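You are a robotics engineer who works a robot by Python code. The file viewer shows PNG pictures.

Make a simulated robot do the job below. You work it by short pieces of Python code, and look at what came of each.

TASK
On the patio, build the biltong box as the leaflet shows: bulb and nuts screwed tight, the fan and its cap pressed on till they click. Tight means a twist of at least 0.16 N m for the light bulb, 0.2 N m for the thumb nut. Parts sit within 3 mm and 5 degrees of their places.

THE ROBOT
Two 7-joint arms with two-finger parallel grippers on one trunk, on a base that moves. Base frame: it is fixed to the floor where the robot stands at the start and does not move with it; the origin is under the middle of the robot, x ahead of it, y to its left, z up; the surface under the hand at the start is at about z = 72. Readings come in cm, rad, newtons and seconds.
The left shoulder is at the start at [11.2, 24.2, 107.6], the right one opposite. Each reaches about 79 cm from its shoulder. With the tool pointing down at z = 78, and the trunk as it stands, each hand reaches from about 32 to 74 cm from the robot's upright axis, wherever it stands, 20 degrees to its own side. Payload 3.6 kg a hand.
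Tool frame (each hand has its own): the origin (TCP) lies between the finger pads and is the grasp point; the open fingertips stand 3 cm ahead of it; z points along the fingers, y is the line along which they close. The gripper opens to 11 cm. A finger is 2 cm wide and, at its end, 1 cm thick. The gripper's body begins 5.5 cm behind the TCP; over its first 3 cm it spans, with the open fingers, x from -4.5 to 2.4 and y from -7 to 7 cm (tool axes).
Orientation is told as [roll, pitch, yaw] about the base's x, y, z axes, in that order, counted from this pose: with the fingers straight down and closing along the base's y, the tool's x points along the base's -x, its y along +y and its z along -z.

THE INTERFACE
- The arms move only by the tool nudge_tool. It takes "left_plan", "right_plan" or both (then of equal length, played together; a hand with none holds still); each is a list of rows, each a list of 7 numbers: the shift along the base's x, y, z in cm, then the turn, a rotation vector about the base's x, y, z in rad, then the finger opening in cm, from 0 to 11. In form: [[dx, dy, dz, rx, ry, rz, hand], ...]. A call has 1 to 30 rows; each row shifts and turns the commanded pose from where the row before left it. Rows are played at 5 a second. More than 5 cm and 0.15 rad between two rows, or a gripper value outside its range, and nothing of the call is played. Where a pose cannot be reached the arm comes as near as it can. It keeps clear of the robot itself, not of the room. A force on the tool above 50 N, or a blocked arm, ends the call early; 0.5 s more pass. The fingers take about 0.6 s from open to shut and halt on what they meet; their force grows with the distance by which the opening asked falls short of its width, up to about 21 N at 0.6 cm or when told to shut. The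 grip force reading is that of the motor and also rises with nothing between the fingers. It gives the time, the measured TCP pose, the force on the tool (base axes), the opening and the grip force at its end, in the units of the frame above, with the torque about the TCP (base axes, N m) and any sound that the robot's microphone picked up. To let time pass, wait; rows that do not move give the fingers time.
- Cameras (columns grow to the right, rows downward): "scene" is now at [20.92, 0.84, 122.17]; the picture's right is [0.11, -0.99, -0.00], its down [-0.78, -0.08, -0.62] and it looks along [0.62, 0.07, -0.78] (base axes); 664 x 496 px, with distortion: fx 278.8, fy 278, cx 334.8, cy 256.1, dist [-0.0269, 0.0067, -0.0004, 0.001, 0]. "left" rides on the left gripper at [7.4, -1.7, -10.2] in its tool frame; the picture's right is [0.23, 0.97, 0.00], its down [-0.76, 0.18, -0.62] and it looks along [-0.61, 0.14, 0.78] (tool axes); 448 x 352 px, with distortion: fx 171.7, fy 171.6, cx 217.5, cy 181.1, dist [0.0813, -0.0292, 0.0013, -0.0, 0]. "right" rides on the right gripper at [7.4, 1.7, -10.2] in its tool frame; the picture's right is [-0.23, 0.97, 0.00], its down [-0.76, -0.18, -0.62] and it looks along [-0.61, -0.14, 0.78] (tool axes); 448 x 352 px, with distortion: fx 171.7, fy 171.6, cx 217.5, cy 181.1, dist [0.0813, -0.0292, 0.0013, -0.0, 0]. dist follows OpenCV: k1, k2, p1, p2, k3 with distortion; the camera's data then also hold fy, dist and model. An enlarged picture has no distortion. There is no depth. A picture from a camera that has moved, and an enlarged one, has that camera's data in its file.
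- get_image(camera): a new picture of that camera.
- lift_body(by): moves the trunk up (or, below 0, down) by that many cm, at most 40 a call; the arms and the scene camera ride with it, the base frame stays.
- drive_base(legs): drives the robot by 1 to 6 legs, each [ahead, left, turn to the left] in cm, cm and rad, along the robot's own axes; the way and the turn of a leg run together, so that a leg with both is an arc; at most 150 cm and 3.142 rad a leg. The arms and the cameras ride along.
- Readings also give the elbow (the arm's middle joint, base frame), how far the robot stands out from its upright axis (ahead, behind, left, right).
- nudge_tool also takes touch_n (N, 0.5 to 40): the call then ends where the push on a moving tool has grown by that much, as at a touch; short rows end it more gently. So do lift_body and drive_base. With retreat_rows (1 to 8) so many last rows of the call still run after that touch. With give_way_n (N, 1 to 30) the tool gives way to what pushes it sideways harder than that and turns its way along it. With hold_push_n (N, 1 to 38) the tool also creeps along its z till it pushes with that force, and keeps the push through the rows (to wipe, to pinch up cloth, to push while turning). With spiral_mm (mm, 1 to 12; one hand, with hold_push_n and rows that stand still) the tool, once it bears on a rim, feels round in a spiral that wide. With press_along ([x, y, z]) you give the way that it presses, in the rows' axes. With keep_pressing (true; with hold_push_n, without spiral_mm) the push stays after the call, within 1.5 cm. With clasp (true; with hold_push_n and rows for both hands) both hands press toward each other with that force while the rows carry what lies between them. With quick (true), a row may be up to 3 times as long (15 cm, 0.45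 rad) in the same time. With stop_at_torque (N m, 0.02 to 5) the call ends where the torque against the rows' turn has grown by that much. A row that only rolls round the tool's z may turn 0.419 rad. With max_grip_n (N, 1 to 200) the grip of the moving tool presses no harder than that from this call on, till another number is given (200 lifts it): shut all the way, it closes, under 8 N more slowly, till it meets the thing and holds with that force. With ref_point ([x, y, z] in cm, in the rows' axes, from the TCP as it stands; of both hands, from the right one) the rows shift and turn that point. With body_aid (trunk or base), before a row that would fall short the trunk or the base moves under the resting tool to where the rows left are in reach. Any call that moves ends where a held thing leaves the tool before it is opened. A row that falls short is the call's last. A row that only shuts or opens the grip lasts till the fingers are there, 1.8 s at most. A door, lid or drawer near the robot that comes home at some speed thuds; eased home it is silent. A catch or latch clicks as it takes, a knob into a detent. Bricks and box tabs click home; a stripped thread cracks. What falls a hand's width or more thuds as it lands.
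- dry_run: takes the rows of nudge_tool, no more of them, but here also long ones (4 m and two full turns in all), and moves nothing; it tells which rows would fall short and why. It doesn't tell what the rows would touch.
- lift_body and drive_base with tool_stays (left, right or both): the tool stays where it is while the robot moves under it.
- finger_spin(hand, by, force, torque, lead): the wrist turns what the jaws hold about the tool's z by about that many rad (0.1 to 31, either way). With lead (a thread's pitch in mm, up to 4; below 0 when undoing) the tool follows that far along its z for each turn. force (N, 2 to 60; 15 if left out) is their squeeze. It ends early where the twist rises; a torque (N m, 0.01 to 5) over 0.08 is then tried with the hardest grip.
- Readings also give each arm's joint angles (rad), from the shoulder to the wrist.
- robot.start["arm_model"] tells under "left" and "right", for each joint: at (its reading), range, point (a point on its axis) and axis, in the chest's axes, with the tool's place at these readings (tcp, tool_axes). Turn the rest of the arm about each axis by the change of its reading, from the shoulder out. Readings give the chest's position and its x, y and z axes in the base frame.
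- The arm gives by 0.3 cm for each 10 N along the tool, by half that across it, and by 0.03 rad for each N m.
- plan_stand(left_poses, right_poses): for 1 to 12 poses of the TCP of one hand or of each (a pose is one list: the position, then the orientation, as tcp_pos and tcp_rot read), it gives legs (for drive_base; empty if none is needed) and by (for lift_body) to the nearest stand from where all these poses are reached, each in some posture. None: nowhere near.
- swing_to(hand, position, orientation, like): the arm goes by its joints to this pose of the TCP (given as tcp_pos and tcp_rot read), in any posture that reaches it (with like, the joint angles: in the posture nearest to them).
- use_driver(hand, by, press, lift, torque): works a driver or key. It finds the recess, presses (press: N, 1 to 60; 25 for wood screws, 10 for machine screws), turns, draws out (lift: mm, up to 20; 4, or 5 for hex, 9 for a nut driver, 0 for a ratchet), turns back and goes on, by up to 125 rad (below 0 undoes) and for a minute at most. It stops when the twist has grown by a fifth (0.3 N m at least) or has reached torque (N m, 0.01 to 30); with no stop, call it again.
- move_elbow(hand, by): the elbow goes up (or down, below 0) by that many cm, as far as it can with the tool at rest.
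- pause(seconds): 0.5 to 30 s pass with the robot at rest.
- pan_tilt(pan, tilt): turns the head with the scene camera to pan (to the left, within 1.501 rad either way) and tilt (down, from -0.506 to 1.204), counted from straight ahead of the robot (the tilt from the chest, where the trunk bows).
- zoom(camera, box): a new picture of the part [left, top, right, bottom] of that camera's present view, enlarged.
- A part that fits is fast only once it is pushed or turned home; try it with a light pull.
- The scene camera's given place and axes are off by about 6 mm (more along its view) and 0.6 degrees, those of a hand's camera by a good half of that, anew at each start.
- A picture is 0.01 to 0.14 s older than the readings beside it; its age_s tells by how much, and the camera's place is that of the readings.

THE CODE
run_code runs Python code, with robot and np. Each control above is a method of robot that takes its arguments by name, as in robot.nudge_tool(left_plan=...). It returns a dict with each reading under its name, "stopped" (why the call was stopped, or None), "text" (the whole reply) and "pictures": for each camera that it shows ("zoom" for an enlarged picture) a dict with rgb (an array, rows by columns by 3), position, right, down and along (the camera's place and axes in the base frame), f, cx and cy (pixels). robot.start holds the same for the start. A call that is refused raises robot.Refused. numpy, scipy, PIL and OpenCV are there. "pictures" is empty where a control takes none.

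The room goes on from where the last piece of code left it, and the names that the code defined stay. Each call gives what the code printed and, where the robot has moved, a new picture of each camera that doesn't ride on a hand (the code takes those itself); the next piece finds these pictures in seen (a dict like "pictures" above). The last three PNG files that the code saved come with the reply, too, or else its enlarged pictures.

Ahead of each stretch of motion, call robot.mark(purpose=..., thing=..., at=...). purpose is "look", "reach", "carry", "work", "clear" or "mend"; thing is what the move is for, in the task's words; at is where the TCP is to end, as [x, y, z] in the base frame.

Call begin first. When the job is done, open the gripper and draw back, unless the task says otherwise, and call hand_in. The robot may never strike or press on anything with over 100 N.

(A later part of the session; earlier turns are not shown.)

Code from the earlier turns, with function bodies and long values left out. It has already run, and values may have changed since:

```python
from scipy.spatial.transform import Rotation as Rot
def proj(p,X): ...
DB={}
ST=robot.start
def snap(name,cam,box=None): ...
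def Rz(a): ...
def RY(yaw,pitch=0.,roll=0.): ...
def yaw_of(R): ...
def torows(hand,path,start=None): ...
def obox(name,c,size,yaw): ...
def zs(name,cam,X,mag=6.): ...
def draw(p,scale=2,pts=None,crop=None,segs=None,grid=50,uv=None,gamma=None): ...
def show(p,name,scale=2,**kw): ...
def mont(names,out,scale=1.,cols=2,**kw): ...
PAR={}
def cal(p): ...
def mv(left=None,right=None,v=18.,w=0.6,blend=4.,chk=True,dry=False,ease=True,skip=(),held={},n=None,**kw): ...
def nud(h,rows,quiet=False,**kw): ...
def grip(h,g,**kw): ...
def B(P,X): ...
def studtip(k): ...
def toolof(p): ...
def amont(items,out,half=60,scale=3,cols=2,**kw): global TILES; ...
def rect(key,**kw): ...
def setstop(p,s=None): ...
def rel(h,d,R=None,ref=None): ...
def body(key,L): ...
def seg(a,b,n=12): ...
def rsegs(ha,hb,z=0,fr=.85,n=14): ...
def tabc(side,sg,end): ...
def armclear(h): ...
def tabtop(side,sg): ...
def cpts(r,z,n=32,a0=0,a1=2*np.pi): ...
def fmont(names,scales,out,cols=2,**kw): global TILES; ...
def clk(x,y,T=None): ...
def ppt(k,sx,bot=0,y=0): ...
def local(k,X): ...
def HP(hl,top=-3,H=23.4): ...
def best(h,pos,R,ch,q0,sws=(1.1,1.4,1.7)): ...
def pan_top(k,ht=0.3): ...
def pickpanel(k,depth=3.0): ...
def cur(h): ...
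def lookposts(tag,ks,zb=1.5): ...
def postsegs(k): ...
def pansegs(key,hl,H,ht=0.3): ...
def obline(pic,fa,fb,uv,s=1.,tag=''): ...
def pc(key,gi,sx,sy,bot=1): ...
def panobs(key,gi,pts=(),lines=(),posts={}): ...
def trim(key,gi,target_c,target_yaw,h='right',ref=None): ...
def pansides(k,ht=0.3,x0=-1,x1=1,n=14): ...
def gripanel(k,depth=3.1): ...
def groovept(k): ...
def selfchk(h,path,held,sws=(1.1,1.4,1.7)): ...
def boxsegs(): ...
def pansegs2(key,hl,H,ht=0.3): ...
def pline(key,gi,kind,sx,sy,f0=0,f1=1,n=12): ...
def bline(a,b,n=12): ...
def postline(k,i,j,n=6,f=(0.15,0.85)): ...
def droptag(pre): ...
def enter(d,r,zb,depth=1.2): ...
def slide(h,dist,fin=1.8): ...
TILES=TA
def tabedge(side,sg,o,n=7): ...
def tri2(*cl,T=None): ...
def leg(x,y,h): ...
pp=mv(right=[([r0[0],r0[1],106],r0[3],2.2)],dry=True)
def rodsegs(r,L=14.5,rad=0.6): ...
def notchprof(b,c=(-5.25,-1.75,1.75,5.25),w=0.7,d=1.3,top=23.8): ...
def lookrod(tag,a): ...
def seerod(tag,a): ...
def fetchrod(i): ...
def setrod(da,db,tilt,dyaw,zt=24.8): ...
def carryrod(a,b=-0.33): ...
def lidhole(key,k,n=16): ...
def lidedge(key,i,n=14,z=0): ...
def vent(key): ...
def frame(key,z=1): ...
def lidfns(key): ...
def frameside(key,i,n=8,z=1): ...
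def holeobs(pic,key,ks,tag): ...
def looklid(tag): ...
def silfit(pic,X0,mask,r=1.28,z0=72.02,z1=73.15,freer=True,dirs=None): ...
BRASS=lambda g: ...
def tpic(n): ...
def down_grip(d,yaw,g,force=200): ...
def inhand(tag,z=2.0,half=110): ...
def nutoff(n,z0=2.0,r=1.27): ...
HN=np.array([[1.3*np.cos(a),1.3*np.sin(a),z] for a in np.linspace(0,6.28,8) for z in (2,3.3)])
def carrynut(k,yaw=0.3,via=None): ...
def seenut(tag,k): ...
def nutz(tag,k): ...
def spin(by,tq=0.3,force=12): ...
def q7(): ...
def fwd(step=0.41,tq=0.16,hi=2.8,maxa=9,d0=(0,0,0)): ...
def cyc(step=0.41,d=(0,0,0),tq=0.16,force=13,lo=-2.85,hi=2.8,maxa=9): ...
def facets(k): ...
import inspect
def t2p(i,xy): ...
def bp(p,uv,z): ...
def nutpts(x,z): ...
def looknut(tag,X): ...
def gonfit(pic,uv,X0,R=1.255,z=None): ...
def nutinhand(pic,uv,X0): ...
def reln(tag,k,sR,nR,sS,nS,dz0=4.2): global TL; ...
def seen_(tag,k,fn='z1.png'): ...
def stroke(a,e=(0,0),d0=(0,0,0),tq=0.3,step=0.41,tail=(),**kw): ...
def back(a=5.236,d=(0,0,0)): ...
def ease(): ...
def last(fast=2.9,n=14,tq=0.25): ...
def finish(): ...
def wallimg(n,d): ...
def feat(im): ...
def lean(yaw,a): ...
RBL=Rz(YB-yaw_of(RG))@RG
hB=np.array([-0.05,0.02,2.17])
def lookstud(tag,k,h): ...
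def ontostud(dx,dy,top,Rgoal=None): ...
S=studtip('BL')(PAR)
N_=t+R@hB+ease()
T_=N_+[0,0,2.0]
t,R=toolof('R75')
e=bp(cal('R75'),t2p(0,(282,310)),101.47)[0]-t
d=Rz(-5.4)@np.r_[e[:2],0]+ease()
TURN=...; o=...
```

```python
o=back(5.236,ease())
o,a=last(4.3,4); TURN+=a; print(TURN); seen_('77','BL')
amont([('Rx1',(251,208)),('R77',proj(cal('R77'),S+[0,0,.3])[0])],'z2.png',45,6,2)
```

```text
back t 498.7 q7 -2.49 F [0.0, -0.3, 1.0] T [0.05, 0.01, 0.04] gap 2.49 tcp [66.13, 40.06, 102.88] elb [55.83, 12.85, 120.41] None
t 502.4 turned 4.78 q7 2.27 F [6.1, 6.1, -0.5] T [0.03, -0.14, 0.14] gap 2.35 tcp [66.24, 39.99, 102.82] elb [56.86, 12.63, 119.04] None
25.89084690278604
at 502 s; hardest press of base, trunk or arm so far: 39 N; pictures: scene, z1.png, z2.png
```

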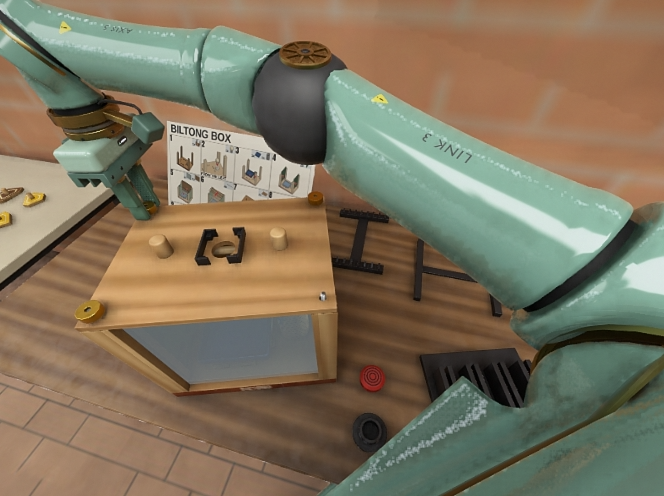

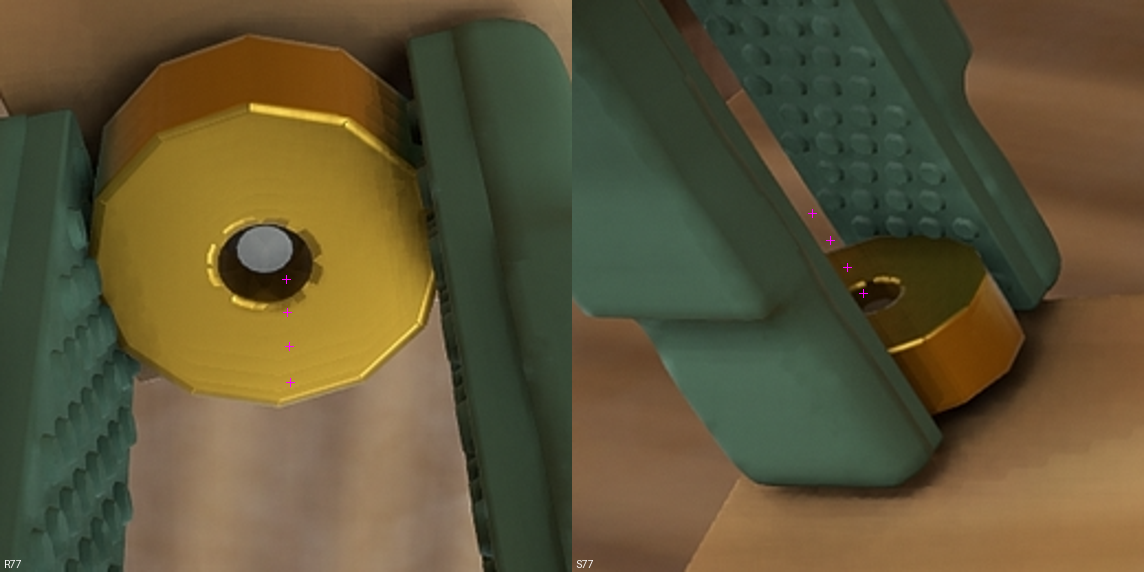

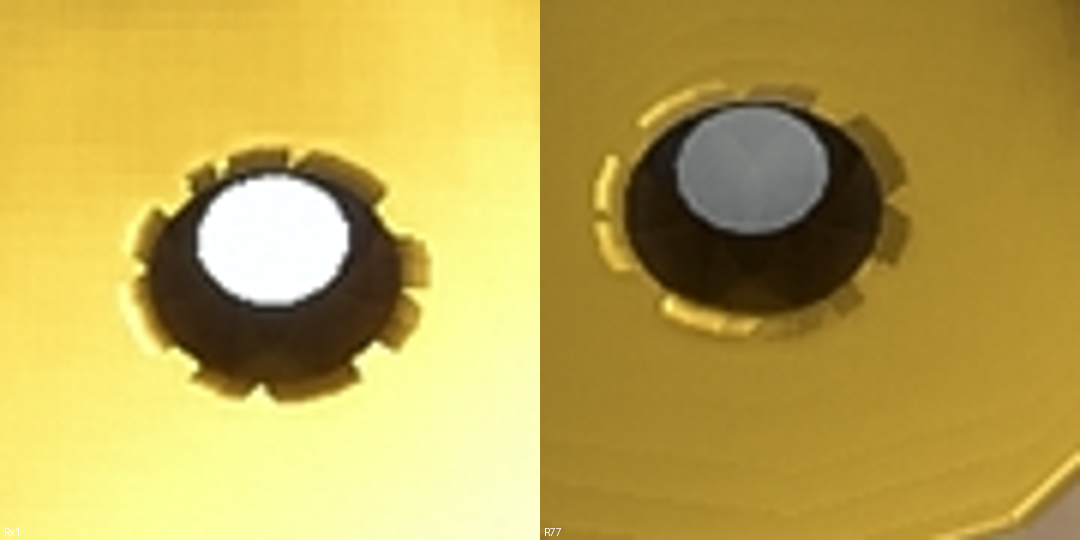

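```python
o=back(2.094,(0.07,0.07,0.2))
rows=[[*ease(),0,0,-0.1,0]]+[[0,0,0,0,0,-0.1,0]]*17
y0=q7(); o=nud('right',rows,stop_at_torque=0.25); print(q7()-y0); seen_('78','BL')
```

```text
back t 505.8 q7 0.17 F [0.9, -1.4, 2.0] T [-0.03, 0.02, 0.0] gap 2.46 tcp [66.31, 39.99, 103.02] elb [56.15, 12.7, 119.48] None
t 508.3 stopped: stopped in row 9 (right hand): the torque grew by the amount asked; the commanded pose is now the measured one {}
  right [66.22, 40.02, 102.86] [0.0, -0.006, 2.911] F [-0.9, -2.0, -0.5] T [-0.06, 0.02, -0.22] gap 2.3 20.8 elb [56.42, 12.61, 119.44] q [ 1.98 -0.15 -1.76  0.59 -1.93  1.99  0.89]
  TEXT: right joints allow a turn about the tool's z of: [2.094, -3.84] | hardest press of base, trunk or arm so far: 39 N | stops so far: 1 | stopped in row 9 (right hand): the torque grew by the amount asked; the commanded pose is now the measured one
0.7190000000000001
at 508 s; hardest press of base, trunk or arm so far: 39 N; pictures: scene, z1.png
```

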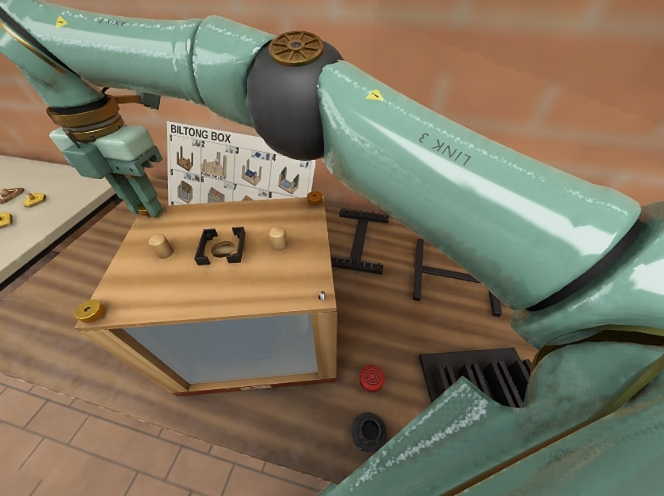

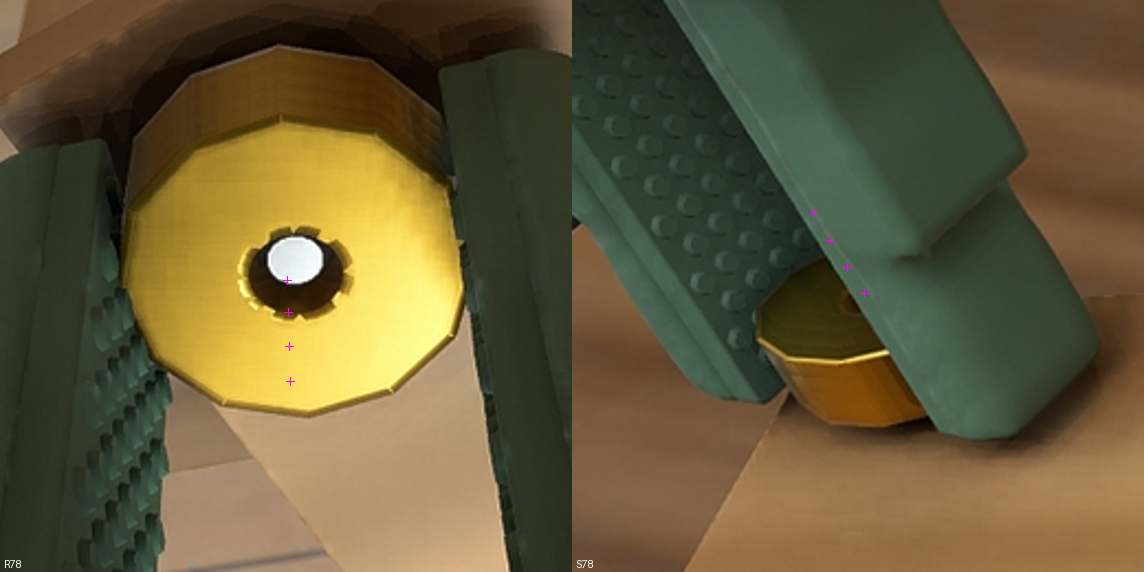

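```python
def finish():
    return nud('right',[[0,0,0,0,0,-0.08,0]]*8+[[0,0,0,0,0,-0.05,4.2],[0,0,0,0,0,-0.03,4.2]],stop_at_torque=0.9)
o=finish(); seen_('79','BL')
obox('nutBL',studtip('BL')(PAR)-[0,0,0.5],[2.6,2.6,1.4],0)
# nut C from the stored hand-camera picture
pw=DB['R61w']; setstop(pw); print('C',bp(cal(pw),[((943+.5-716)/1.6-.5,(261+.5)/1.6-.5)],73.4))
t,R=cur('right'); print(yaw_of(R))
C_=[63.55,-39.05]
wr=[([t[0],t[1],110],yaw_of(R)+0.1,4.2),([66,0,110],3.3,4.2),([64,-33,90],4.3,4.2),([*C_,84],4.4,4.2),([*C_,81],4.4,4.2)]
p_=mv(right=wr,v=22,w=0.68,blend=5,dry=True)
```

```text
t 510.9 stopped: None {}
  right [66.16, 39.99, 102.96] [-0.003, -0.006, 2.206] F [-0.4, 0.5, 0.7] T [0.0, 0.0, 0.03] gap 4.21 0.1 elb [56.76, 12.6, 119.22] q [ 1.97 -0.13 -1.72  0.62 -1.97  2.    1.61]
  TEXT: right joints allow a turn about the tool's z of: [1.396, -4.538] | hardest press of base, trunk or arm so far: 39 N | stops so far: 1
C [[ 63.7  -38.92  73.4 ]]
2.206270641661636
right 25 rows; ik err 0.733 margin [0.   0.21 0.   0.15 0.48 0.62 1.44] {'fingers': (0.3, 'nutBL', 0), 'body': (6.8, 'knob1', 0), 'cam': (11.8, 'nutBL', 0), 'wrist': (10.2, 'nutBL', 0), 'forearm': (12.3, 'knob-1', 0), 'upper': (11.4, 'knob-1', 0)}
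every row is in reach
at 511 s; hardest press of base, trunk or arm so far: 39 N; pictures: scene, z1.png
```

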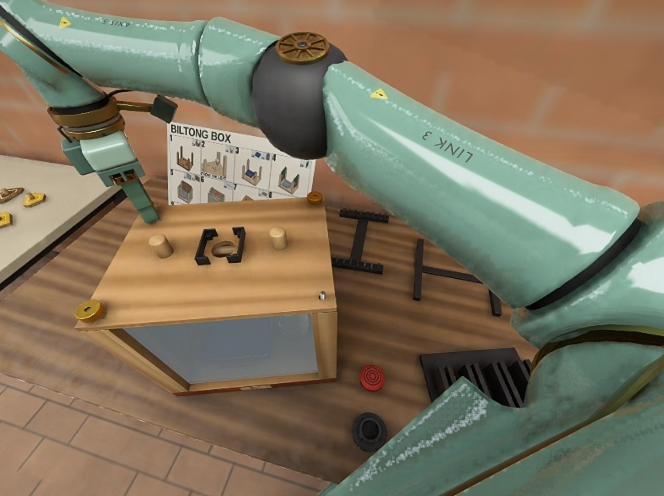

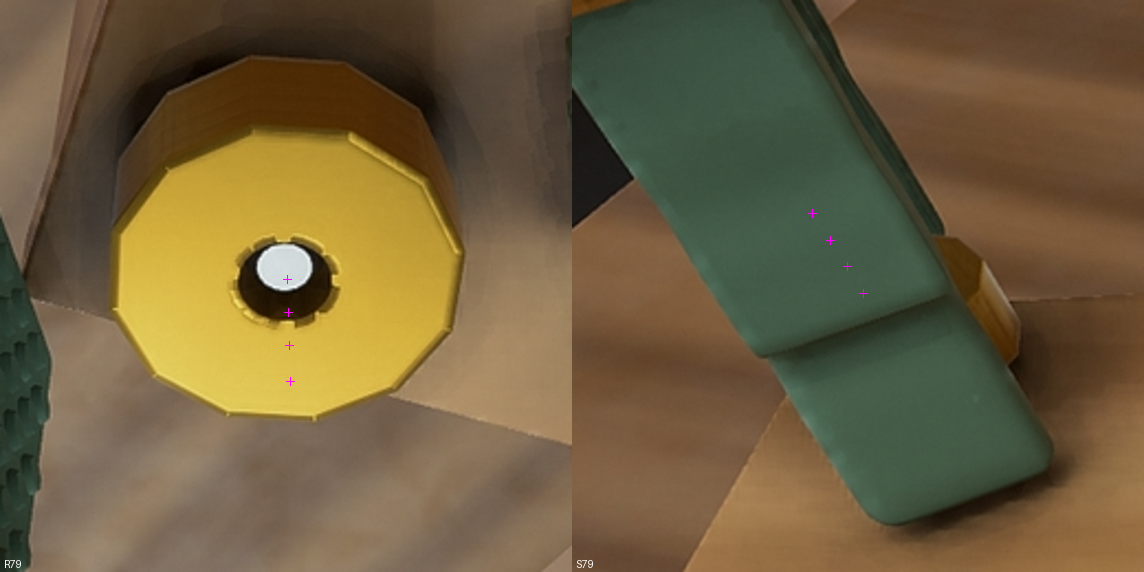

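```python
C_=[63.7,-38.95]
wr=[([t[0],t[1],110],yaw_of(R)+0.1,4.2),([66,0,110],3.3,4.2),([64,-33,90],4.3,4.2),([*C_,84],4.4,4.2),([*C_,81],4.4,4.2)]
robot.mark(purpose='reach',thing='thumb nut',at=[*C_,75.3])
o=mv(right=wr,v=22,w=0.68,blend=5,chk=False)
zs('R80','right',[*C_,73],5); setstop('R80'); snap('R80w','right'); setstop('R80w')
zs('R80fil','right',[79.6,-42.2,72.5],4); setstop('R80fil')
mont([draw(cal('R80'),2,grid=0,pts=[[*C_,73.4]]),draw(DB['R80w'],2,grid=0)],'z1.png')
```

```text
t 516.3 stopped: None {}
  right [63.54, -38.74, 81.06] [-0.001, 0.001, -1.888] F [0.7, 0.1, 0.0] T [-0.02, 0.04, -0.01] gap 4.21 0.0 elb [35.18, -40.46, 105.88] q [ 2.1   2.3  -2.06  1.79 -2.35  1.68 -1.6 ]
  TEXT: right joints allow a turn about the tool's z of: [4.887, -1.571] | hardest press of base, trunk or arm so far: 39 N | stops so far: 1
   true right [ 63.54 -38.77  81.05] [-0.002, 0.0, -1.888]
at 516 s; hardest press of base, trunk or arm so far: 39 N; pictures: scene, z1.png
```

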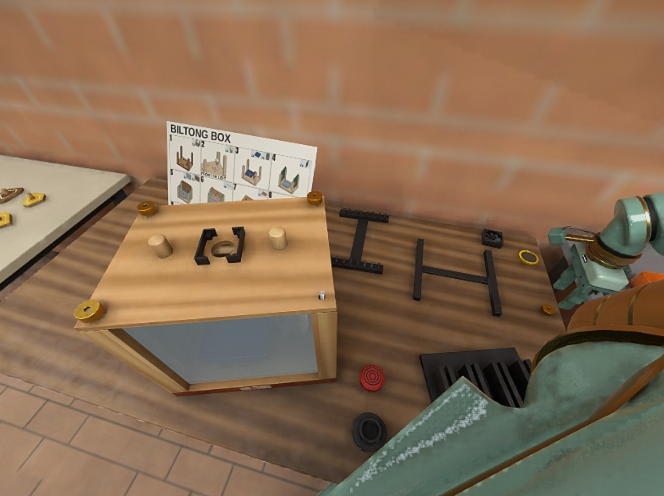

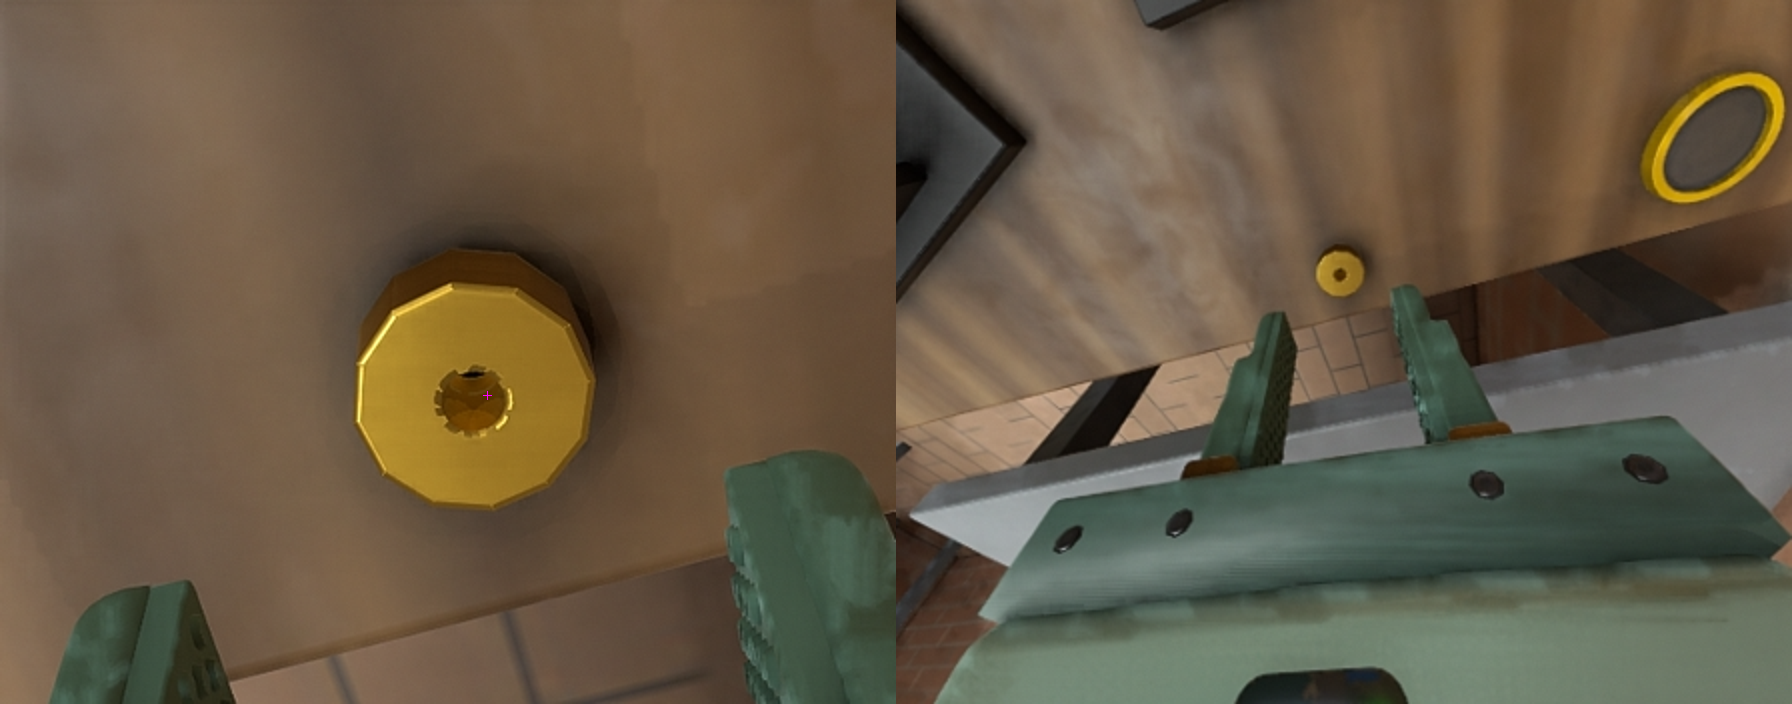

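```python
uv=(np.array([(452,284),(518,288),(571,323),(593,381),(585,441),(549,487),(493,508),(433,503),(384,474),(357,423),(360,363),(394,311)])+.5)/2-.5
x=gonfit('R80',uv,[*C_,73.4],R=1.28); x2=gonfit('R80',uv,[*C_,73.4],R=1.28,z=73.4)
t,R=toolof('R80'); fl=(x[3]+np.pi/12); yw=yaw_of(R); dy=(fl-(yw+np.pi/2)+np.pi/12)%(np.pi/6)-np.pi/12; print(t,'yaw',yw,'to flats',dy)
d=np.r_[x2[:2]-t[:2],75.35-t[2]]; print(d)
if abs(x[2]-73.4)<0.3:
    o=down_grip(d,yw+dy,4.2)
    inhand('R81'); show(cal('R81'),'z1.png',2,grid=0)
```

```text
R80 centre [ 63.52 -38.98  73.29] vertex angle 0.164 rms 0.012
R80 centre [ 63.55 -38.93 178.01] vertex angle 0.164 rms 0.014
[ 63.54 -38.79  81.05] yaw -1.8889783558971096 to flats 0.22055745349292338
[ 0.01 -0.14 -5.7 ]
t 518.1 stopped: None {}
  right [63.72, -39.13, 75.35] [0.003, -0.001, -1.668] F [0.0, -0.5, 0.6] T [0.03, 0.03, -0.01] gap 4.21 0.1 elb [36.36, -40.11, 104.01] q [ 2.2   2.28 -2.26  1.67 -2.33  1.49 -1.78]
  TEXT: right joints allow a turn about the tool's z of: [5.061, -1.396] | hardest press of base, trunk or arm so far: 39 N | stops so far: 1
   true right [ 63.66 -39.13  75.32] [0.003, 0.0, -1.669]
t 518.6 stopped: None {}
  right [63.74, -39.13, 75.29] [0.003, 0.0, -1.669] F [0.8, -0.6, -1.3] T [-0.04, -0.01, -0.01] gap 2.33 20.8 elb [36.49, -39.83, 103.35] q [ 2.2   2.28 -2.26  1.67 -2.33  1.49 -1.78]
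  TEXT: right joints allow a turn about the tool's z of: [5.061, -1.396] | hardest press of base, trunk or arm so far: 39 N | stops so far: 1
at 519 s; hardest press of base, trunk or arm so far: 39 N; pictures: scene, z1.png
```

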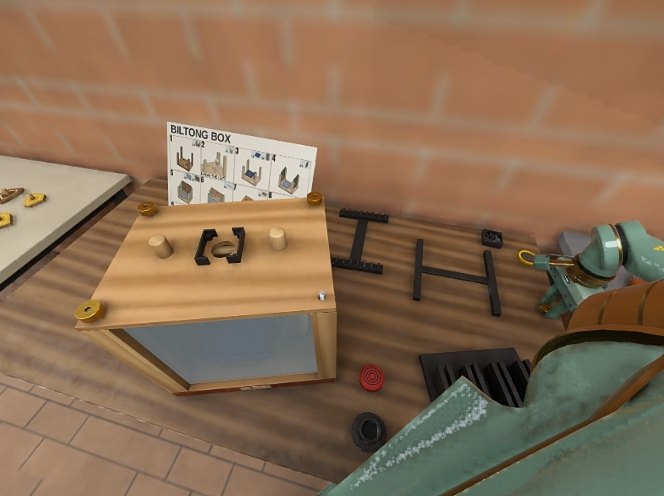

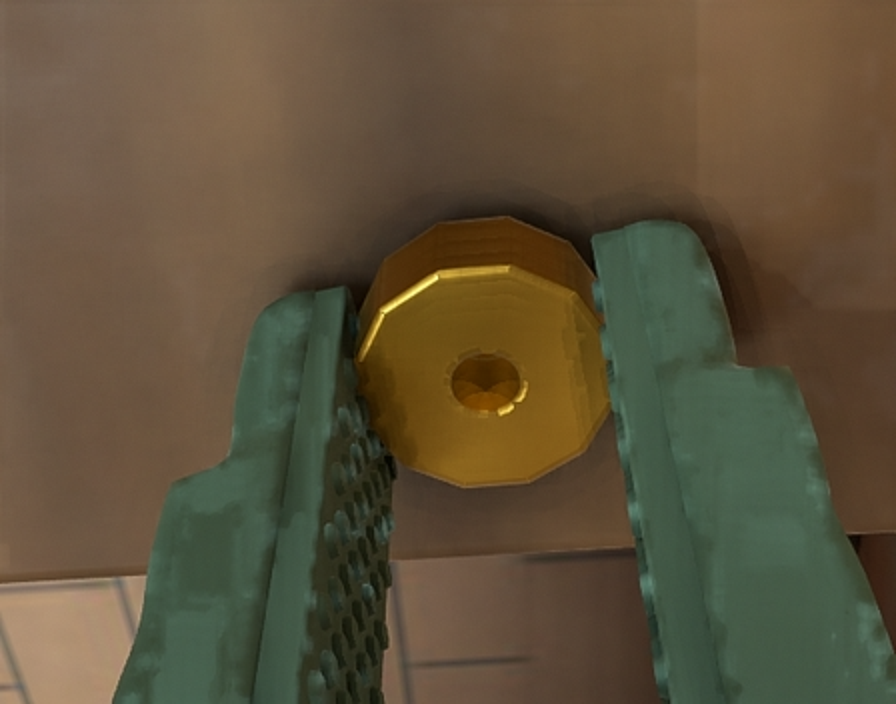

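```python
uv=(np.array([(438,271),(511,268),(573,291),(607,343),(611,400),(583,450),(528,482),(466,486),(408,465),(360,362),(381,311)])+.5)/2-.5
hC=nutinhand('R81',uv,[63.6,-39,73.4]); t,R=toolof('R81'); print(R.T@(bp(cal('R81'),[(242.5,191)],73.4)[0]-t))
t,R=cur('right'); S=studtip('FR')(PAR); YF=1.1
T_=S+[0,0,4.2]-RY(YF)@hC
wr=[([t[0],t[1],83],None,None),([58,-14,107],-0.2,None),([T_[0]+1,T_[1]-5,110.5],YF-.1,None),(T_,YF,None)]
p_=mv(right=wr,held={'right':HN},v=22,w=0.68,blend=5,dry=True)
pp=[p_[i] for i in range(2,len(p_),3)]+[p_[-1]]+[(T_-[0,0,3.6],RY(YF-a),0) for a in np.linspace(0,5.4,8)]
print(robot.dry_run(right_plan=torows('right',pp,(*cur('right'),0)))['text'])
```

```text
R81 centre [ 63.72 -38.96  73.15] vertex angle 0.041 rms 0.020
in hand [ 0.12 -0.    2.01]
[0.28 0.02 1.77]
right 26 rows; ik err 0.000 margin [0.09 0.14 0.33 0.   0.53 0.76 0.3 ] {'fingers': (3.2, 'FRs', 25), 'body': (10.5, 'knob-1', 25), 'cam': (15.5, 'FRs', 25), 'wrist': (13.7, 'FRs', 25), 'forearm': (19.9, 'knob-1', 25), 'upper': (20.5, 'lid', 25), 'held': (3.0, 'FRs', 25)}
every row is in reach
Traceback (most recent call last):
  File "code180", line 7, in <module>
    pp=[p_[i] for i in range(2,len(p_),3)]+[p_[-1]]+[(T_-[0,0,3.6],RY(YF-a),0) for a in np.linspace(0,5.4,8)]
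                                            ~~^^^^
KeyError: -1
at 519 s; hardest press of base, trunk or arm so far: 39 N; pictures: scene
```

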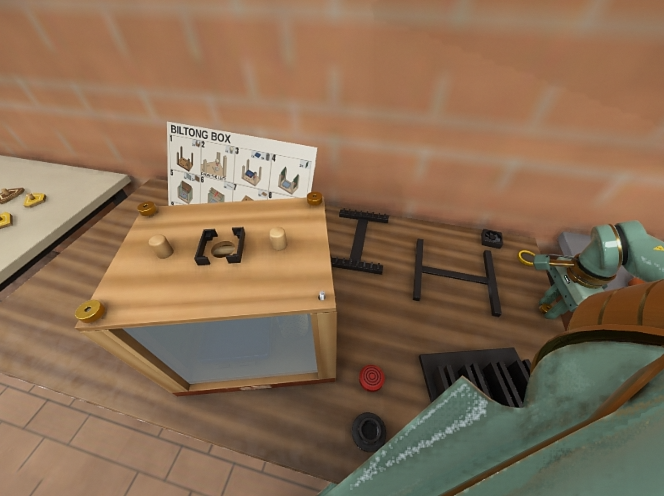

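```python
hC=np.array([0.17,0.01,1.92]); T_=S+[0,0,4.2]-RY(YF)@hC
wr=[([t[0],t[1],83],None,None),([65,-12,107],-0.2,None),([T_[0]+3,T_[1]-2,110],YF-.1,None),(T_,YF,None)]
p_=mv(right=wr,held={'right':HN},v=22,w=0.68,blend=5,dry=True)['right']
pp=[p_[i] for i in range(2,len(p_),3)]+[p_[-1]]+[(T_-[0,0,3.6],RY(YF-a),0) for a in np.linspace(0,5.4,12)]
print(robot.dry_run(right_plan=torows('right',pp,(*cur('right'),0)))['text'])
```

```text
right 25 rows; ik err 0.000 margin [0.09 0.14 0.33 0.16 0.53 0.74 0.26] {'fingers': (3.1, 'FRs', 24), 'body': (10.4, 'knob-1', 24), 'cam': (15.4, 'FRs', 24), 'wrist': (13.6, 'FRs', 24), 'forearm': (19.8, 'knob-1', 24), 'upper': (20.5, 'lid', 24), 'held': (2.9, 'FRs', 24)}
every row is in reach
every row is in reach
at 519 s; hardest press of base, trunk or arm so far: 39 N; pictures: scene
```

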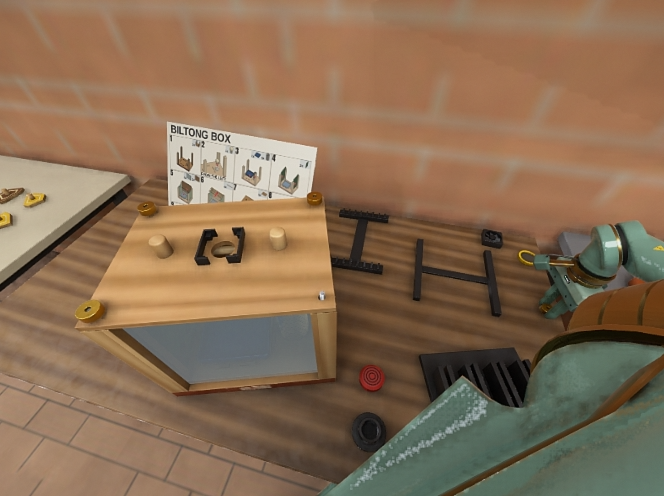

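```python
robot.mark(purpose='carry',thing='thumb nut',at=[float(T_[0]),float(T_[1]),103.4])
o=mv(right=wr,held={'right':HN},v=22,w=0.68,blend=5,chk=False)
lookstud('82','FR',hC)
```

```text
t 524.0 stopped: None {}
  right [49.92, 11.8, 107.16] [-0.001, 0.002, 1.1] F [-0.6, -0.8, -0.5] T [-0.02, 0.02, 0.0] gap 2.33 20.8 elb [66.69, -10.29, 118.48] q [ 1.92  0.68 -1.22  2.34 -1.98  2.26 -2.74]
  TEXT: right joints allow a turn about the tool's z of: [6.109, -0.349] | hardest press of base, trunk or arm so far: 39 N | stops so far: 1
   true right [ 49.88  11.78 107.12] [-0.001, 0.002, 1.1]
tool [ 49.83  11.76 107.09] stud [ 49.83  11.65 100.89] [('R82', 0, 0, 850, 73, 12, 2.5), ('S82', 850, 0, 850, 148, 66, 2.5)]
at 524 s; hardest press of base, trunk or arm so far: 39 N; pictures: scene, z1.png
```

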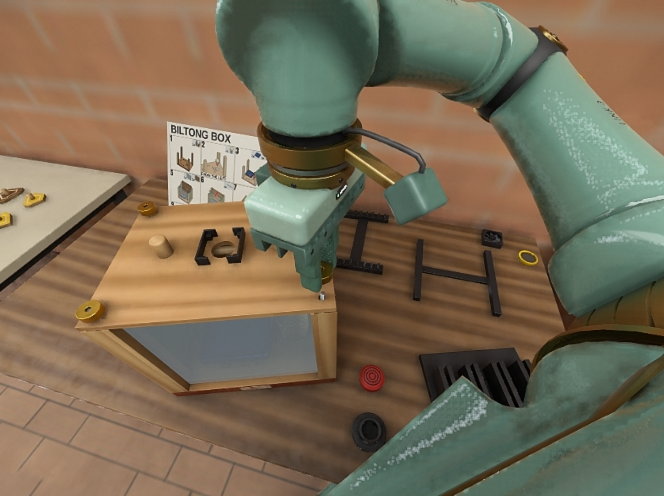

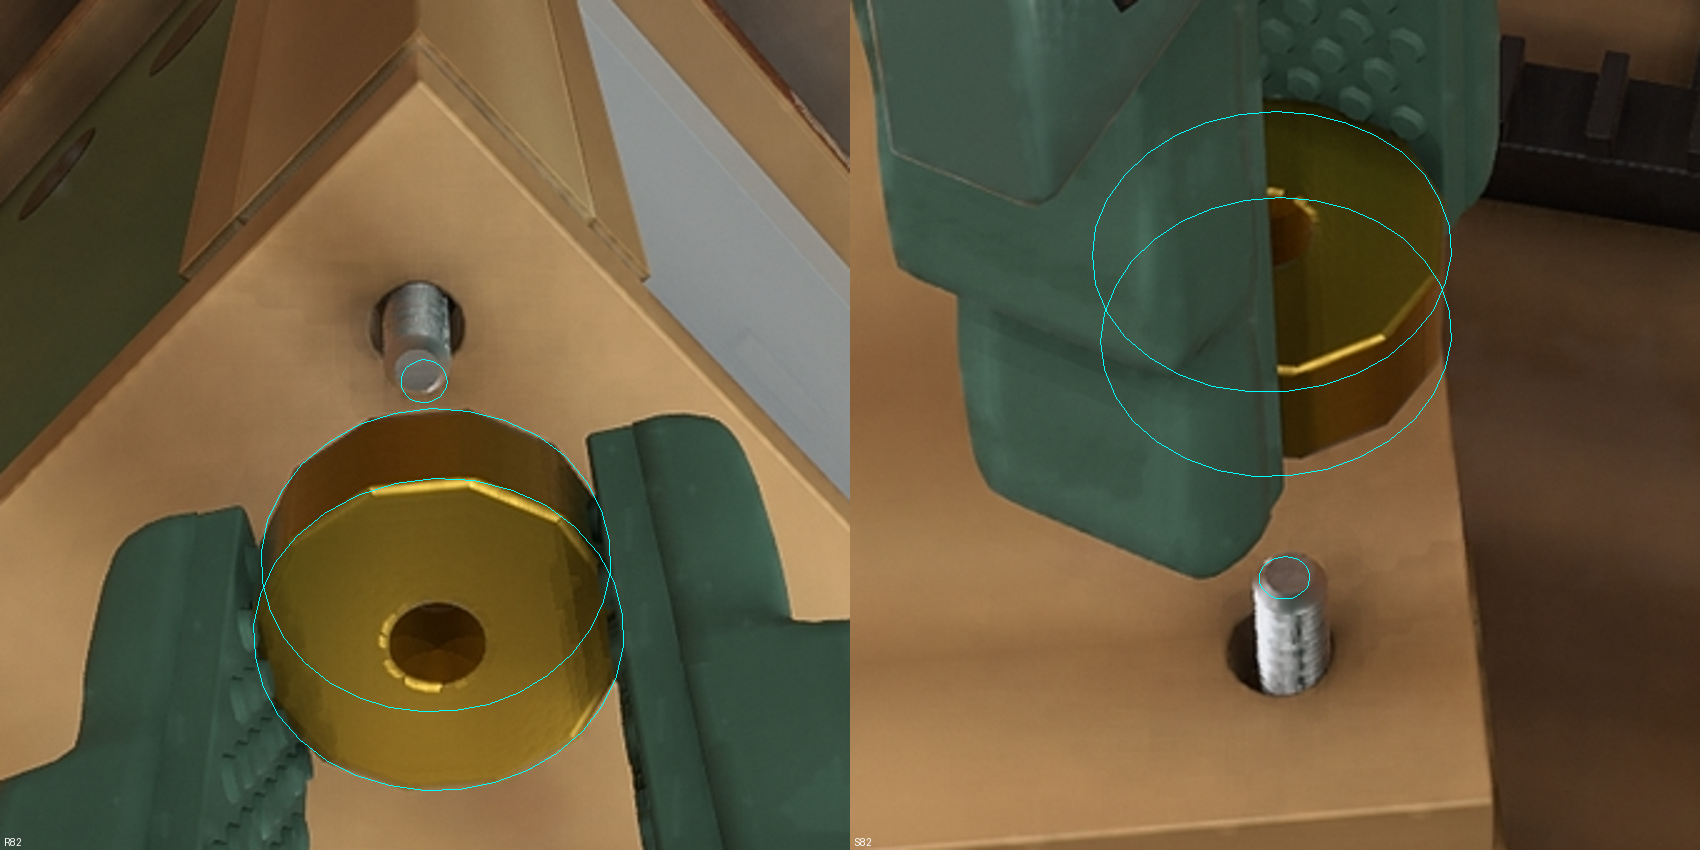

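```python
d=reln('82','FR',(421,378),(438,643),(1288,574),(1271,227))
t,R=toolof('R82'); d2=t+R@hC-bp(cal('R82'),t2p(0,(421,378)),100.89)[0]; print('hand-cam only',d2)
dd=0.65*d+0.35*d2
if np.linalg.norm((d-d2)[:2])<0.2:
    o=ontostud(-dd[0],-dd[1],dd[2]); seen_('83','FR')
```

```text
stud by hand cam [ 49.83  11.61 100.89] by scene [ 49.86  11.62 100.89] nut top - tip [-0.1  -0.04  4.43] res [-0.4  2.8  1.6  2.5]
hand-cam only [-0.08  0.    4.28]
t 527.0 stopped: stopped in row 11 (right hand): the force on the tool changed by as much as was asked; the commanded pose now lies on the row's line, as far along as the tool got {}
  right [49.99, 11.88, 103.23] [0.001, 0.005, 1.1] F [-1.7, -0.9, -1.9] T [-0.02, 0.0, -0.02] gap 2.33 21.2 elb [67.08, -10.63, 115.73] q [ 1.83  0.7  -1.27  2.39 -2.06  2.21 -2.7 ]
  TEXT: right joints allow a turn about the tool's z of: [6.109, -0.349] | hardest press of base, trunk or arm so far: 39 N | stops so far: 1 | stopped in row 11 (right hand): the force on the tool changed by as much as was asked; the commanded pose now lies on the row's line, as far along as the tool got
[ 49.94  11.85 103.27] went [ 0.06  0.07 -3.85] -> top over tip about 0.52
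at 527 s; hardest press of base, trunk or arm so far: 39 N; pictures: scene, z1.png
```

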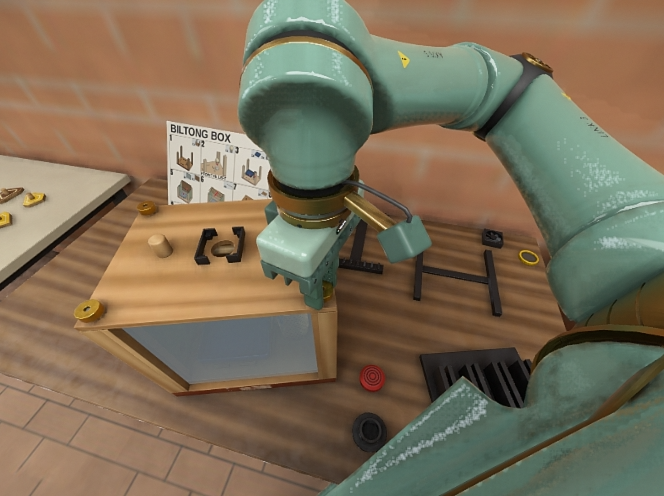

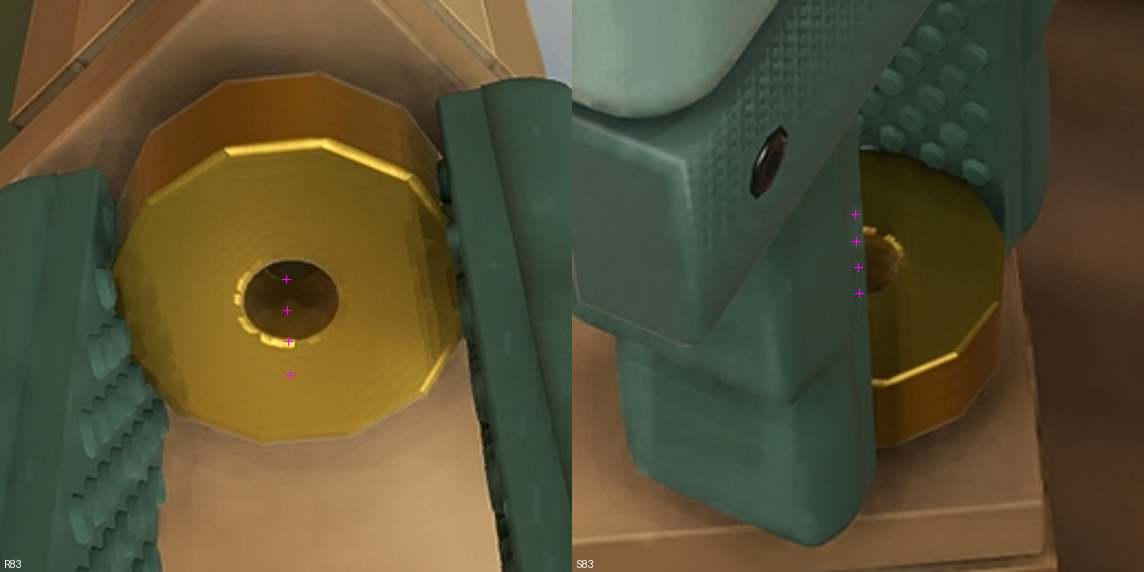

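```python
S=studtip('FR')(PAR); robot.mark(purpose='work',thing='thumb nut',at=[float(S[0]),float(S[1]),103.05])
t,R=cur('right'); e=R@[0.18,0.01,0]
o=stroke(5.4,e=e[:2],d0=ease(),tq=0.25); TURN=5.4
d=Rz(-5.4)@np.r_[e[:2],0]+ease()+[0,0,0.15]
for i in range(4):
    if o['stopped']: break
    o=back(5.236,d if i==0 else ease())
    if o['stopped'] or o['right_elbow'][2]<108: break
    if i<3: o=stroke(5.236,d0=ease(),tq=0.25); TURN+=5.236
    else: o,a=last(4.3,4); TURN+=a
print(TURN); seen_('84','FR')
amont([('Rx1',(251,208)),('R84',proj(cal('R84'),S+[0,0,.3])[0])],'z2.png',45,6,2)
```

```text
t 530.5 q7 -2.70->2.55 a 5.40 F [0.6, -0.3, 0.9] T [-0.04, 0.01, 0.04] gap 2.33 tcp [49.92, 11.67, 103.33] elb [66.83, -8.82, 111.39] q [1.637, 0.628, -1.073, 2.396, -2.314, 2.506, 2.55] None
 back t 534.6 q7 -2.42 F [1.7, 1.7, -0.6] T [0.02, 0.03, 0.03] gap 2.45 tcp [49.9, 11.64, 103.34] elb [65.78, -12.61, 122.47] None
t 537.9 q7 -2.42->2.56 a 5.24 F [-1.0, -0.6, 1.0] T [0.01, 0.04, -0.02] gap 2.45 tcp [49.91, 11.68, 103.31] elb [67.05, -9.33, 111.47] q [1.644, 0.646, -1.086, 2.402, -2.286, 2.47, 2.564] None
 back t 542.0 q7 -2.42 F [1.0, -1.2, 0.8] T [-0.01, -0.03, 0.03] gap 2.45 tcp [50.06, 11.72, 103.22] elb [65.98, -12.72, 122.6] None
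t 545.2 q7 -2.42->2.57 a 5.24 F [-0.4, -4.6, 1.3] T [-0.02, -0.04, 0.06] gap 2.35 tcp [49.94, 11.55, 103.13] elb [67.03, -9.6, 112.05] q [1.651, 0.651, -1.101, 2.402, -2.281, 2.457, 2.571] None
 back t 550.1 q7 -2.41 F [-1.8, 0.6, -0.6] T [0.0, 0.01, 0.01] gap 2.44 tcp [49.9, 11.52, 103.08] elb [65.61, -12.66, 122.48] None
t 553.3 q7 -2.41->2.59 a 5.24 F [2.4, -0.8, 1.0] T [-0.03, 0.01, 0.0] gap 2.43 tcp [49.95, 11.56, 103.05] elb [67.01, -9.83, 112.59] q [1.672, 0.661, -1.127, 2.405, -2.25, 2.416, 2.594] None
 back t 557.5 q7 -2.41 F [0.9, 0.0, 0.2] T [-0.04, -0.04, 0.02] gap 2.46 tcp [49.9, 11.61, 103.17] elb [65.65, -12.6, 122.83] None
t 561.2 turned 4.78 q7 2.18 F [-0.6, -0.4, 0.5] T [-0.01, 0.02, 0.17] gap 2.32 tcp [49.97, 11.42, 102.98] elb [67.04, -9.9, 113.71] None
25.88671918484763
at 561 s; hardest press of base, trunk or arm so far: 39 N; pictures: scene, z1.png, z2.png
```

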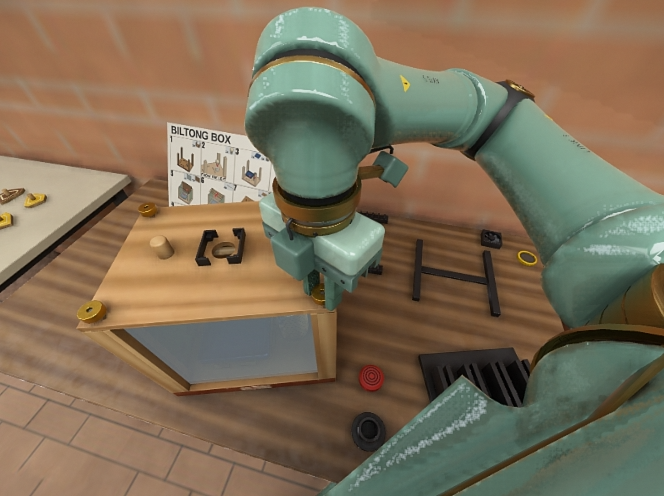

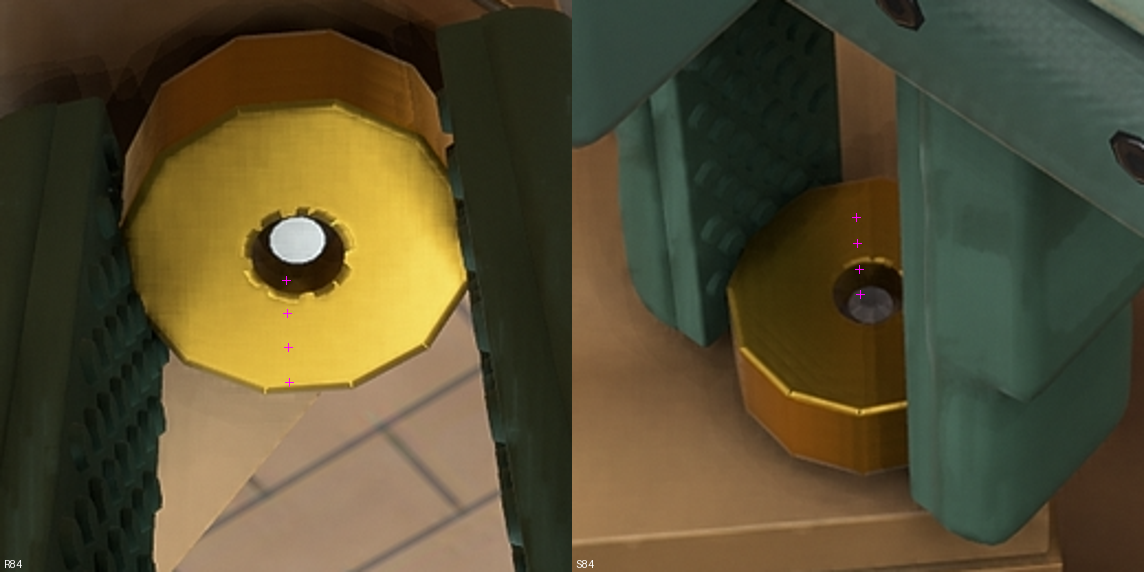

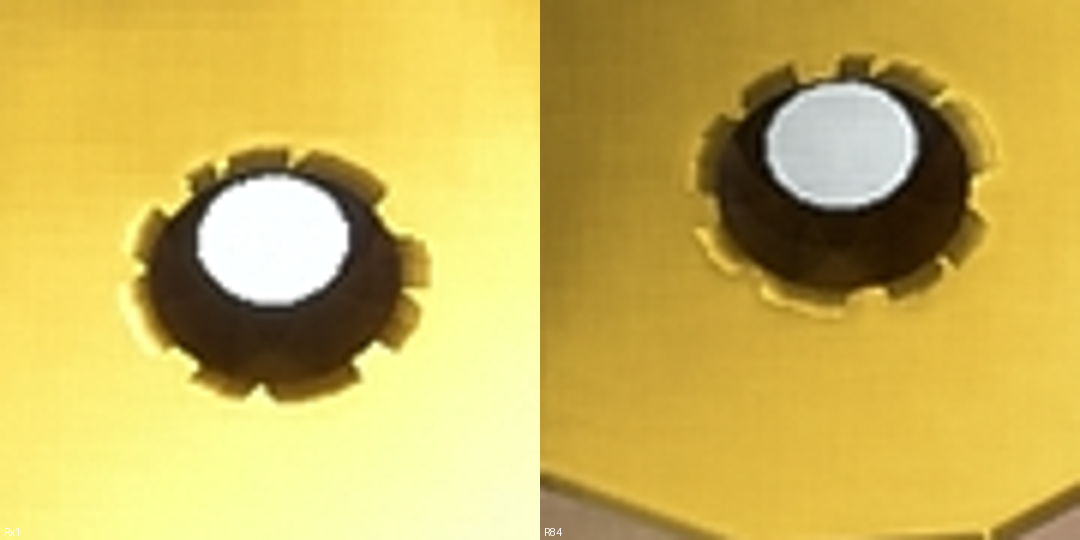

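```python
print(ST["right joints allow a turn about the tool's z of"])
o=nud('right',[[0,0,0,0,0,-0.05,0]]*2); seen_('85','FR','z2.png')
o=nud('right',[[0,0,0,0,0,-0.08,0]]*7+[[0,0,0,0,0,-0.04,4.2],[0,0,0,0,0,-0.02,4.2]],stop_at_torque=0.9); seen_('86','FR')
```

```text
[1.047, -5.411]
t 561.9 stopped: None {}
  right [49.98, 11.41, 102.98] [0.001, -0.002, 2.352] F [-0.6, -1.6, 0.3] T [-0.07, 0.04, 0.26] gap 2.32 21.1 elb [67.1, -10.16, 113.41] q [ 1.7   0.68 -1.17  2.4  -2.2   2.34  2.26]
  TEXT: right joints allow a turn about the tool's z of: [1.047, -5.411] | hardest press of base, trunk or arm so far: 39 N | stops so far: 1
t 564.1 stopped: None {}
  right [49.95, 11.64, 102.97] [0.002, 0.003, 1.724] F [-0.4, -0.2, 0.1] T [0.03, -0.02, 0.03] gap 4.24 0.2 elb [67.24, -9.1, 111.39] q [ 1.63  0.65 -1.09  2.4  -2.3   2.47  2.82]
  TEXT: right joints allow a turn about the tool's z of: [0.349, -6.109] | hardest press of base, trunk or arm so far: 39 N | stops so far: 1
at 564 s; hardest press of base, trunk or arm so far: 39 N; pictures: scene, z2.png, z1.png
```

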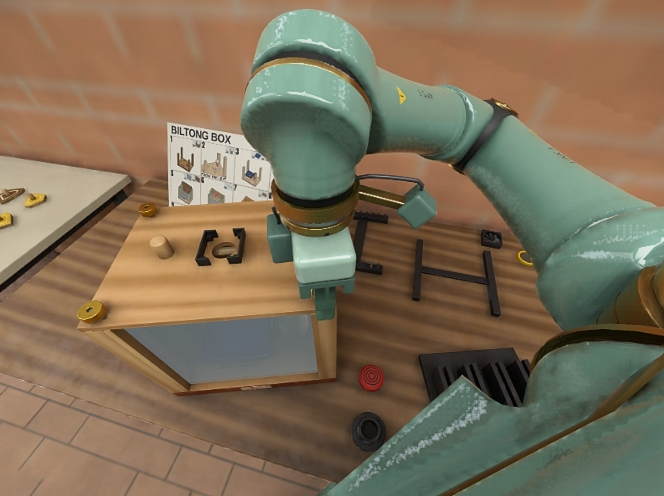

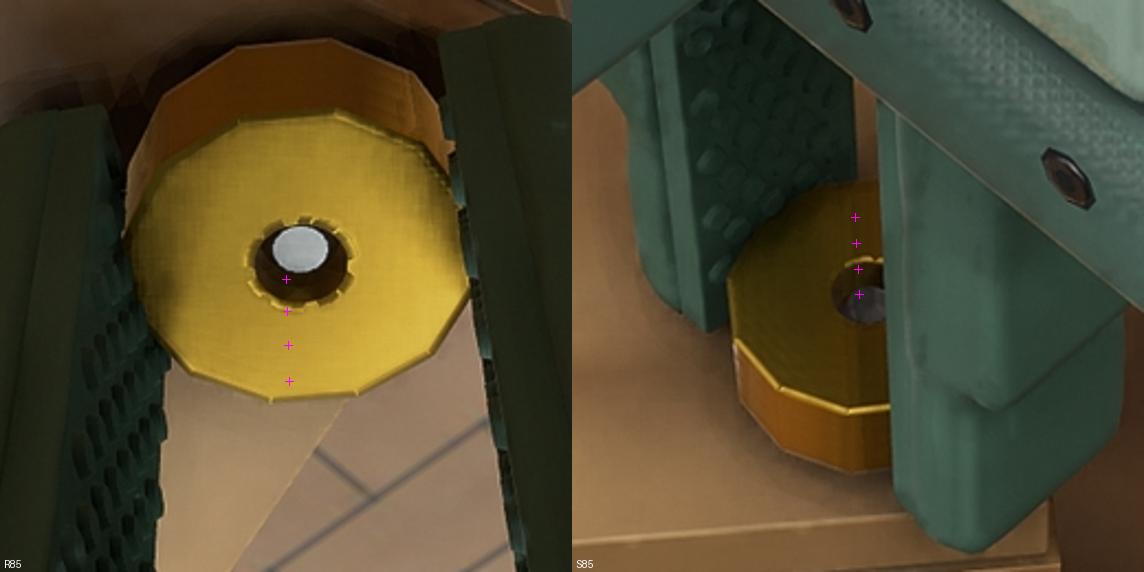

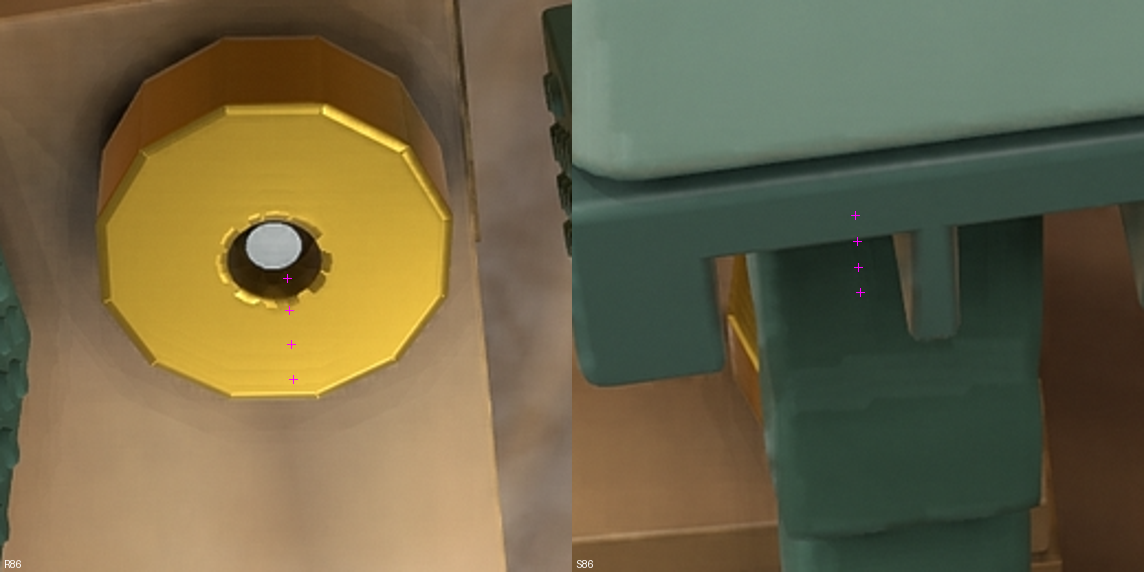

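```python
obox('nutFR',studtip('FR')(PAR)-[0,0,0.5],[2.6,2.6,1.4],0)
FC=B(PAR,[0.07,0.11,24.93]); print(FC)
zs('S86fr','scene',FC+[0,0,.5],6); setstop('S86fr'); snap('R86w','right')
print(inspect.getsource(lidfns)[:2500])
mont([draw(cal('S86fr'),1.5,grid=0,gamma=0.55),draw(cal('R80fil'),2.1,grid=0)],'z1.png')
mont([draw(cal('R46lid'),2,grid=0,gamma=0.55),draw(cal('R47lid'),2,grid=0,gamma=0.55)],'z2.png')
mont([draw(cal('S71fan'),3,crop=[230,170,630,440],grid=0,gamma=0.6),draw(cal('R71fan'),2.3,crop=[0,0,350,352],grid=0,gamma=0.6)],'z3.png')
```

```text
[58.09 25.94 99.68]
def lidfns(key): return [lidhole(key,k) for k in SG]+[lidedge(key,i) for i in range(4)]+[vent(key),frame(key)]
at 564 s; hardest press of base, trunk or arm so far: 39 N; pictures: z1.png, z2.png
```

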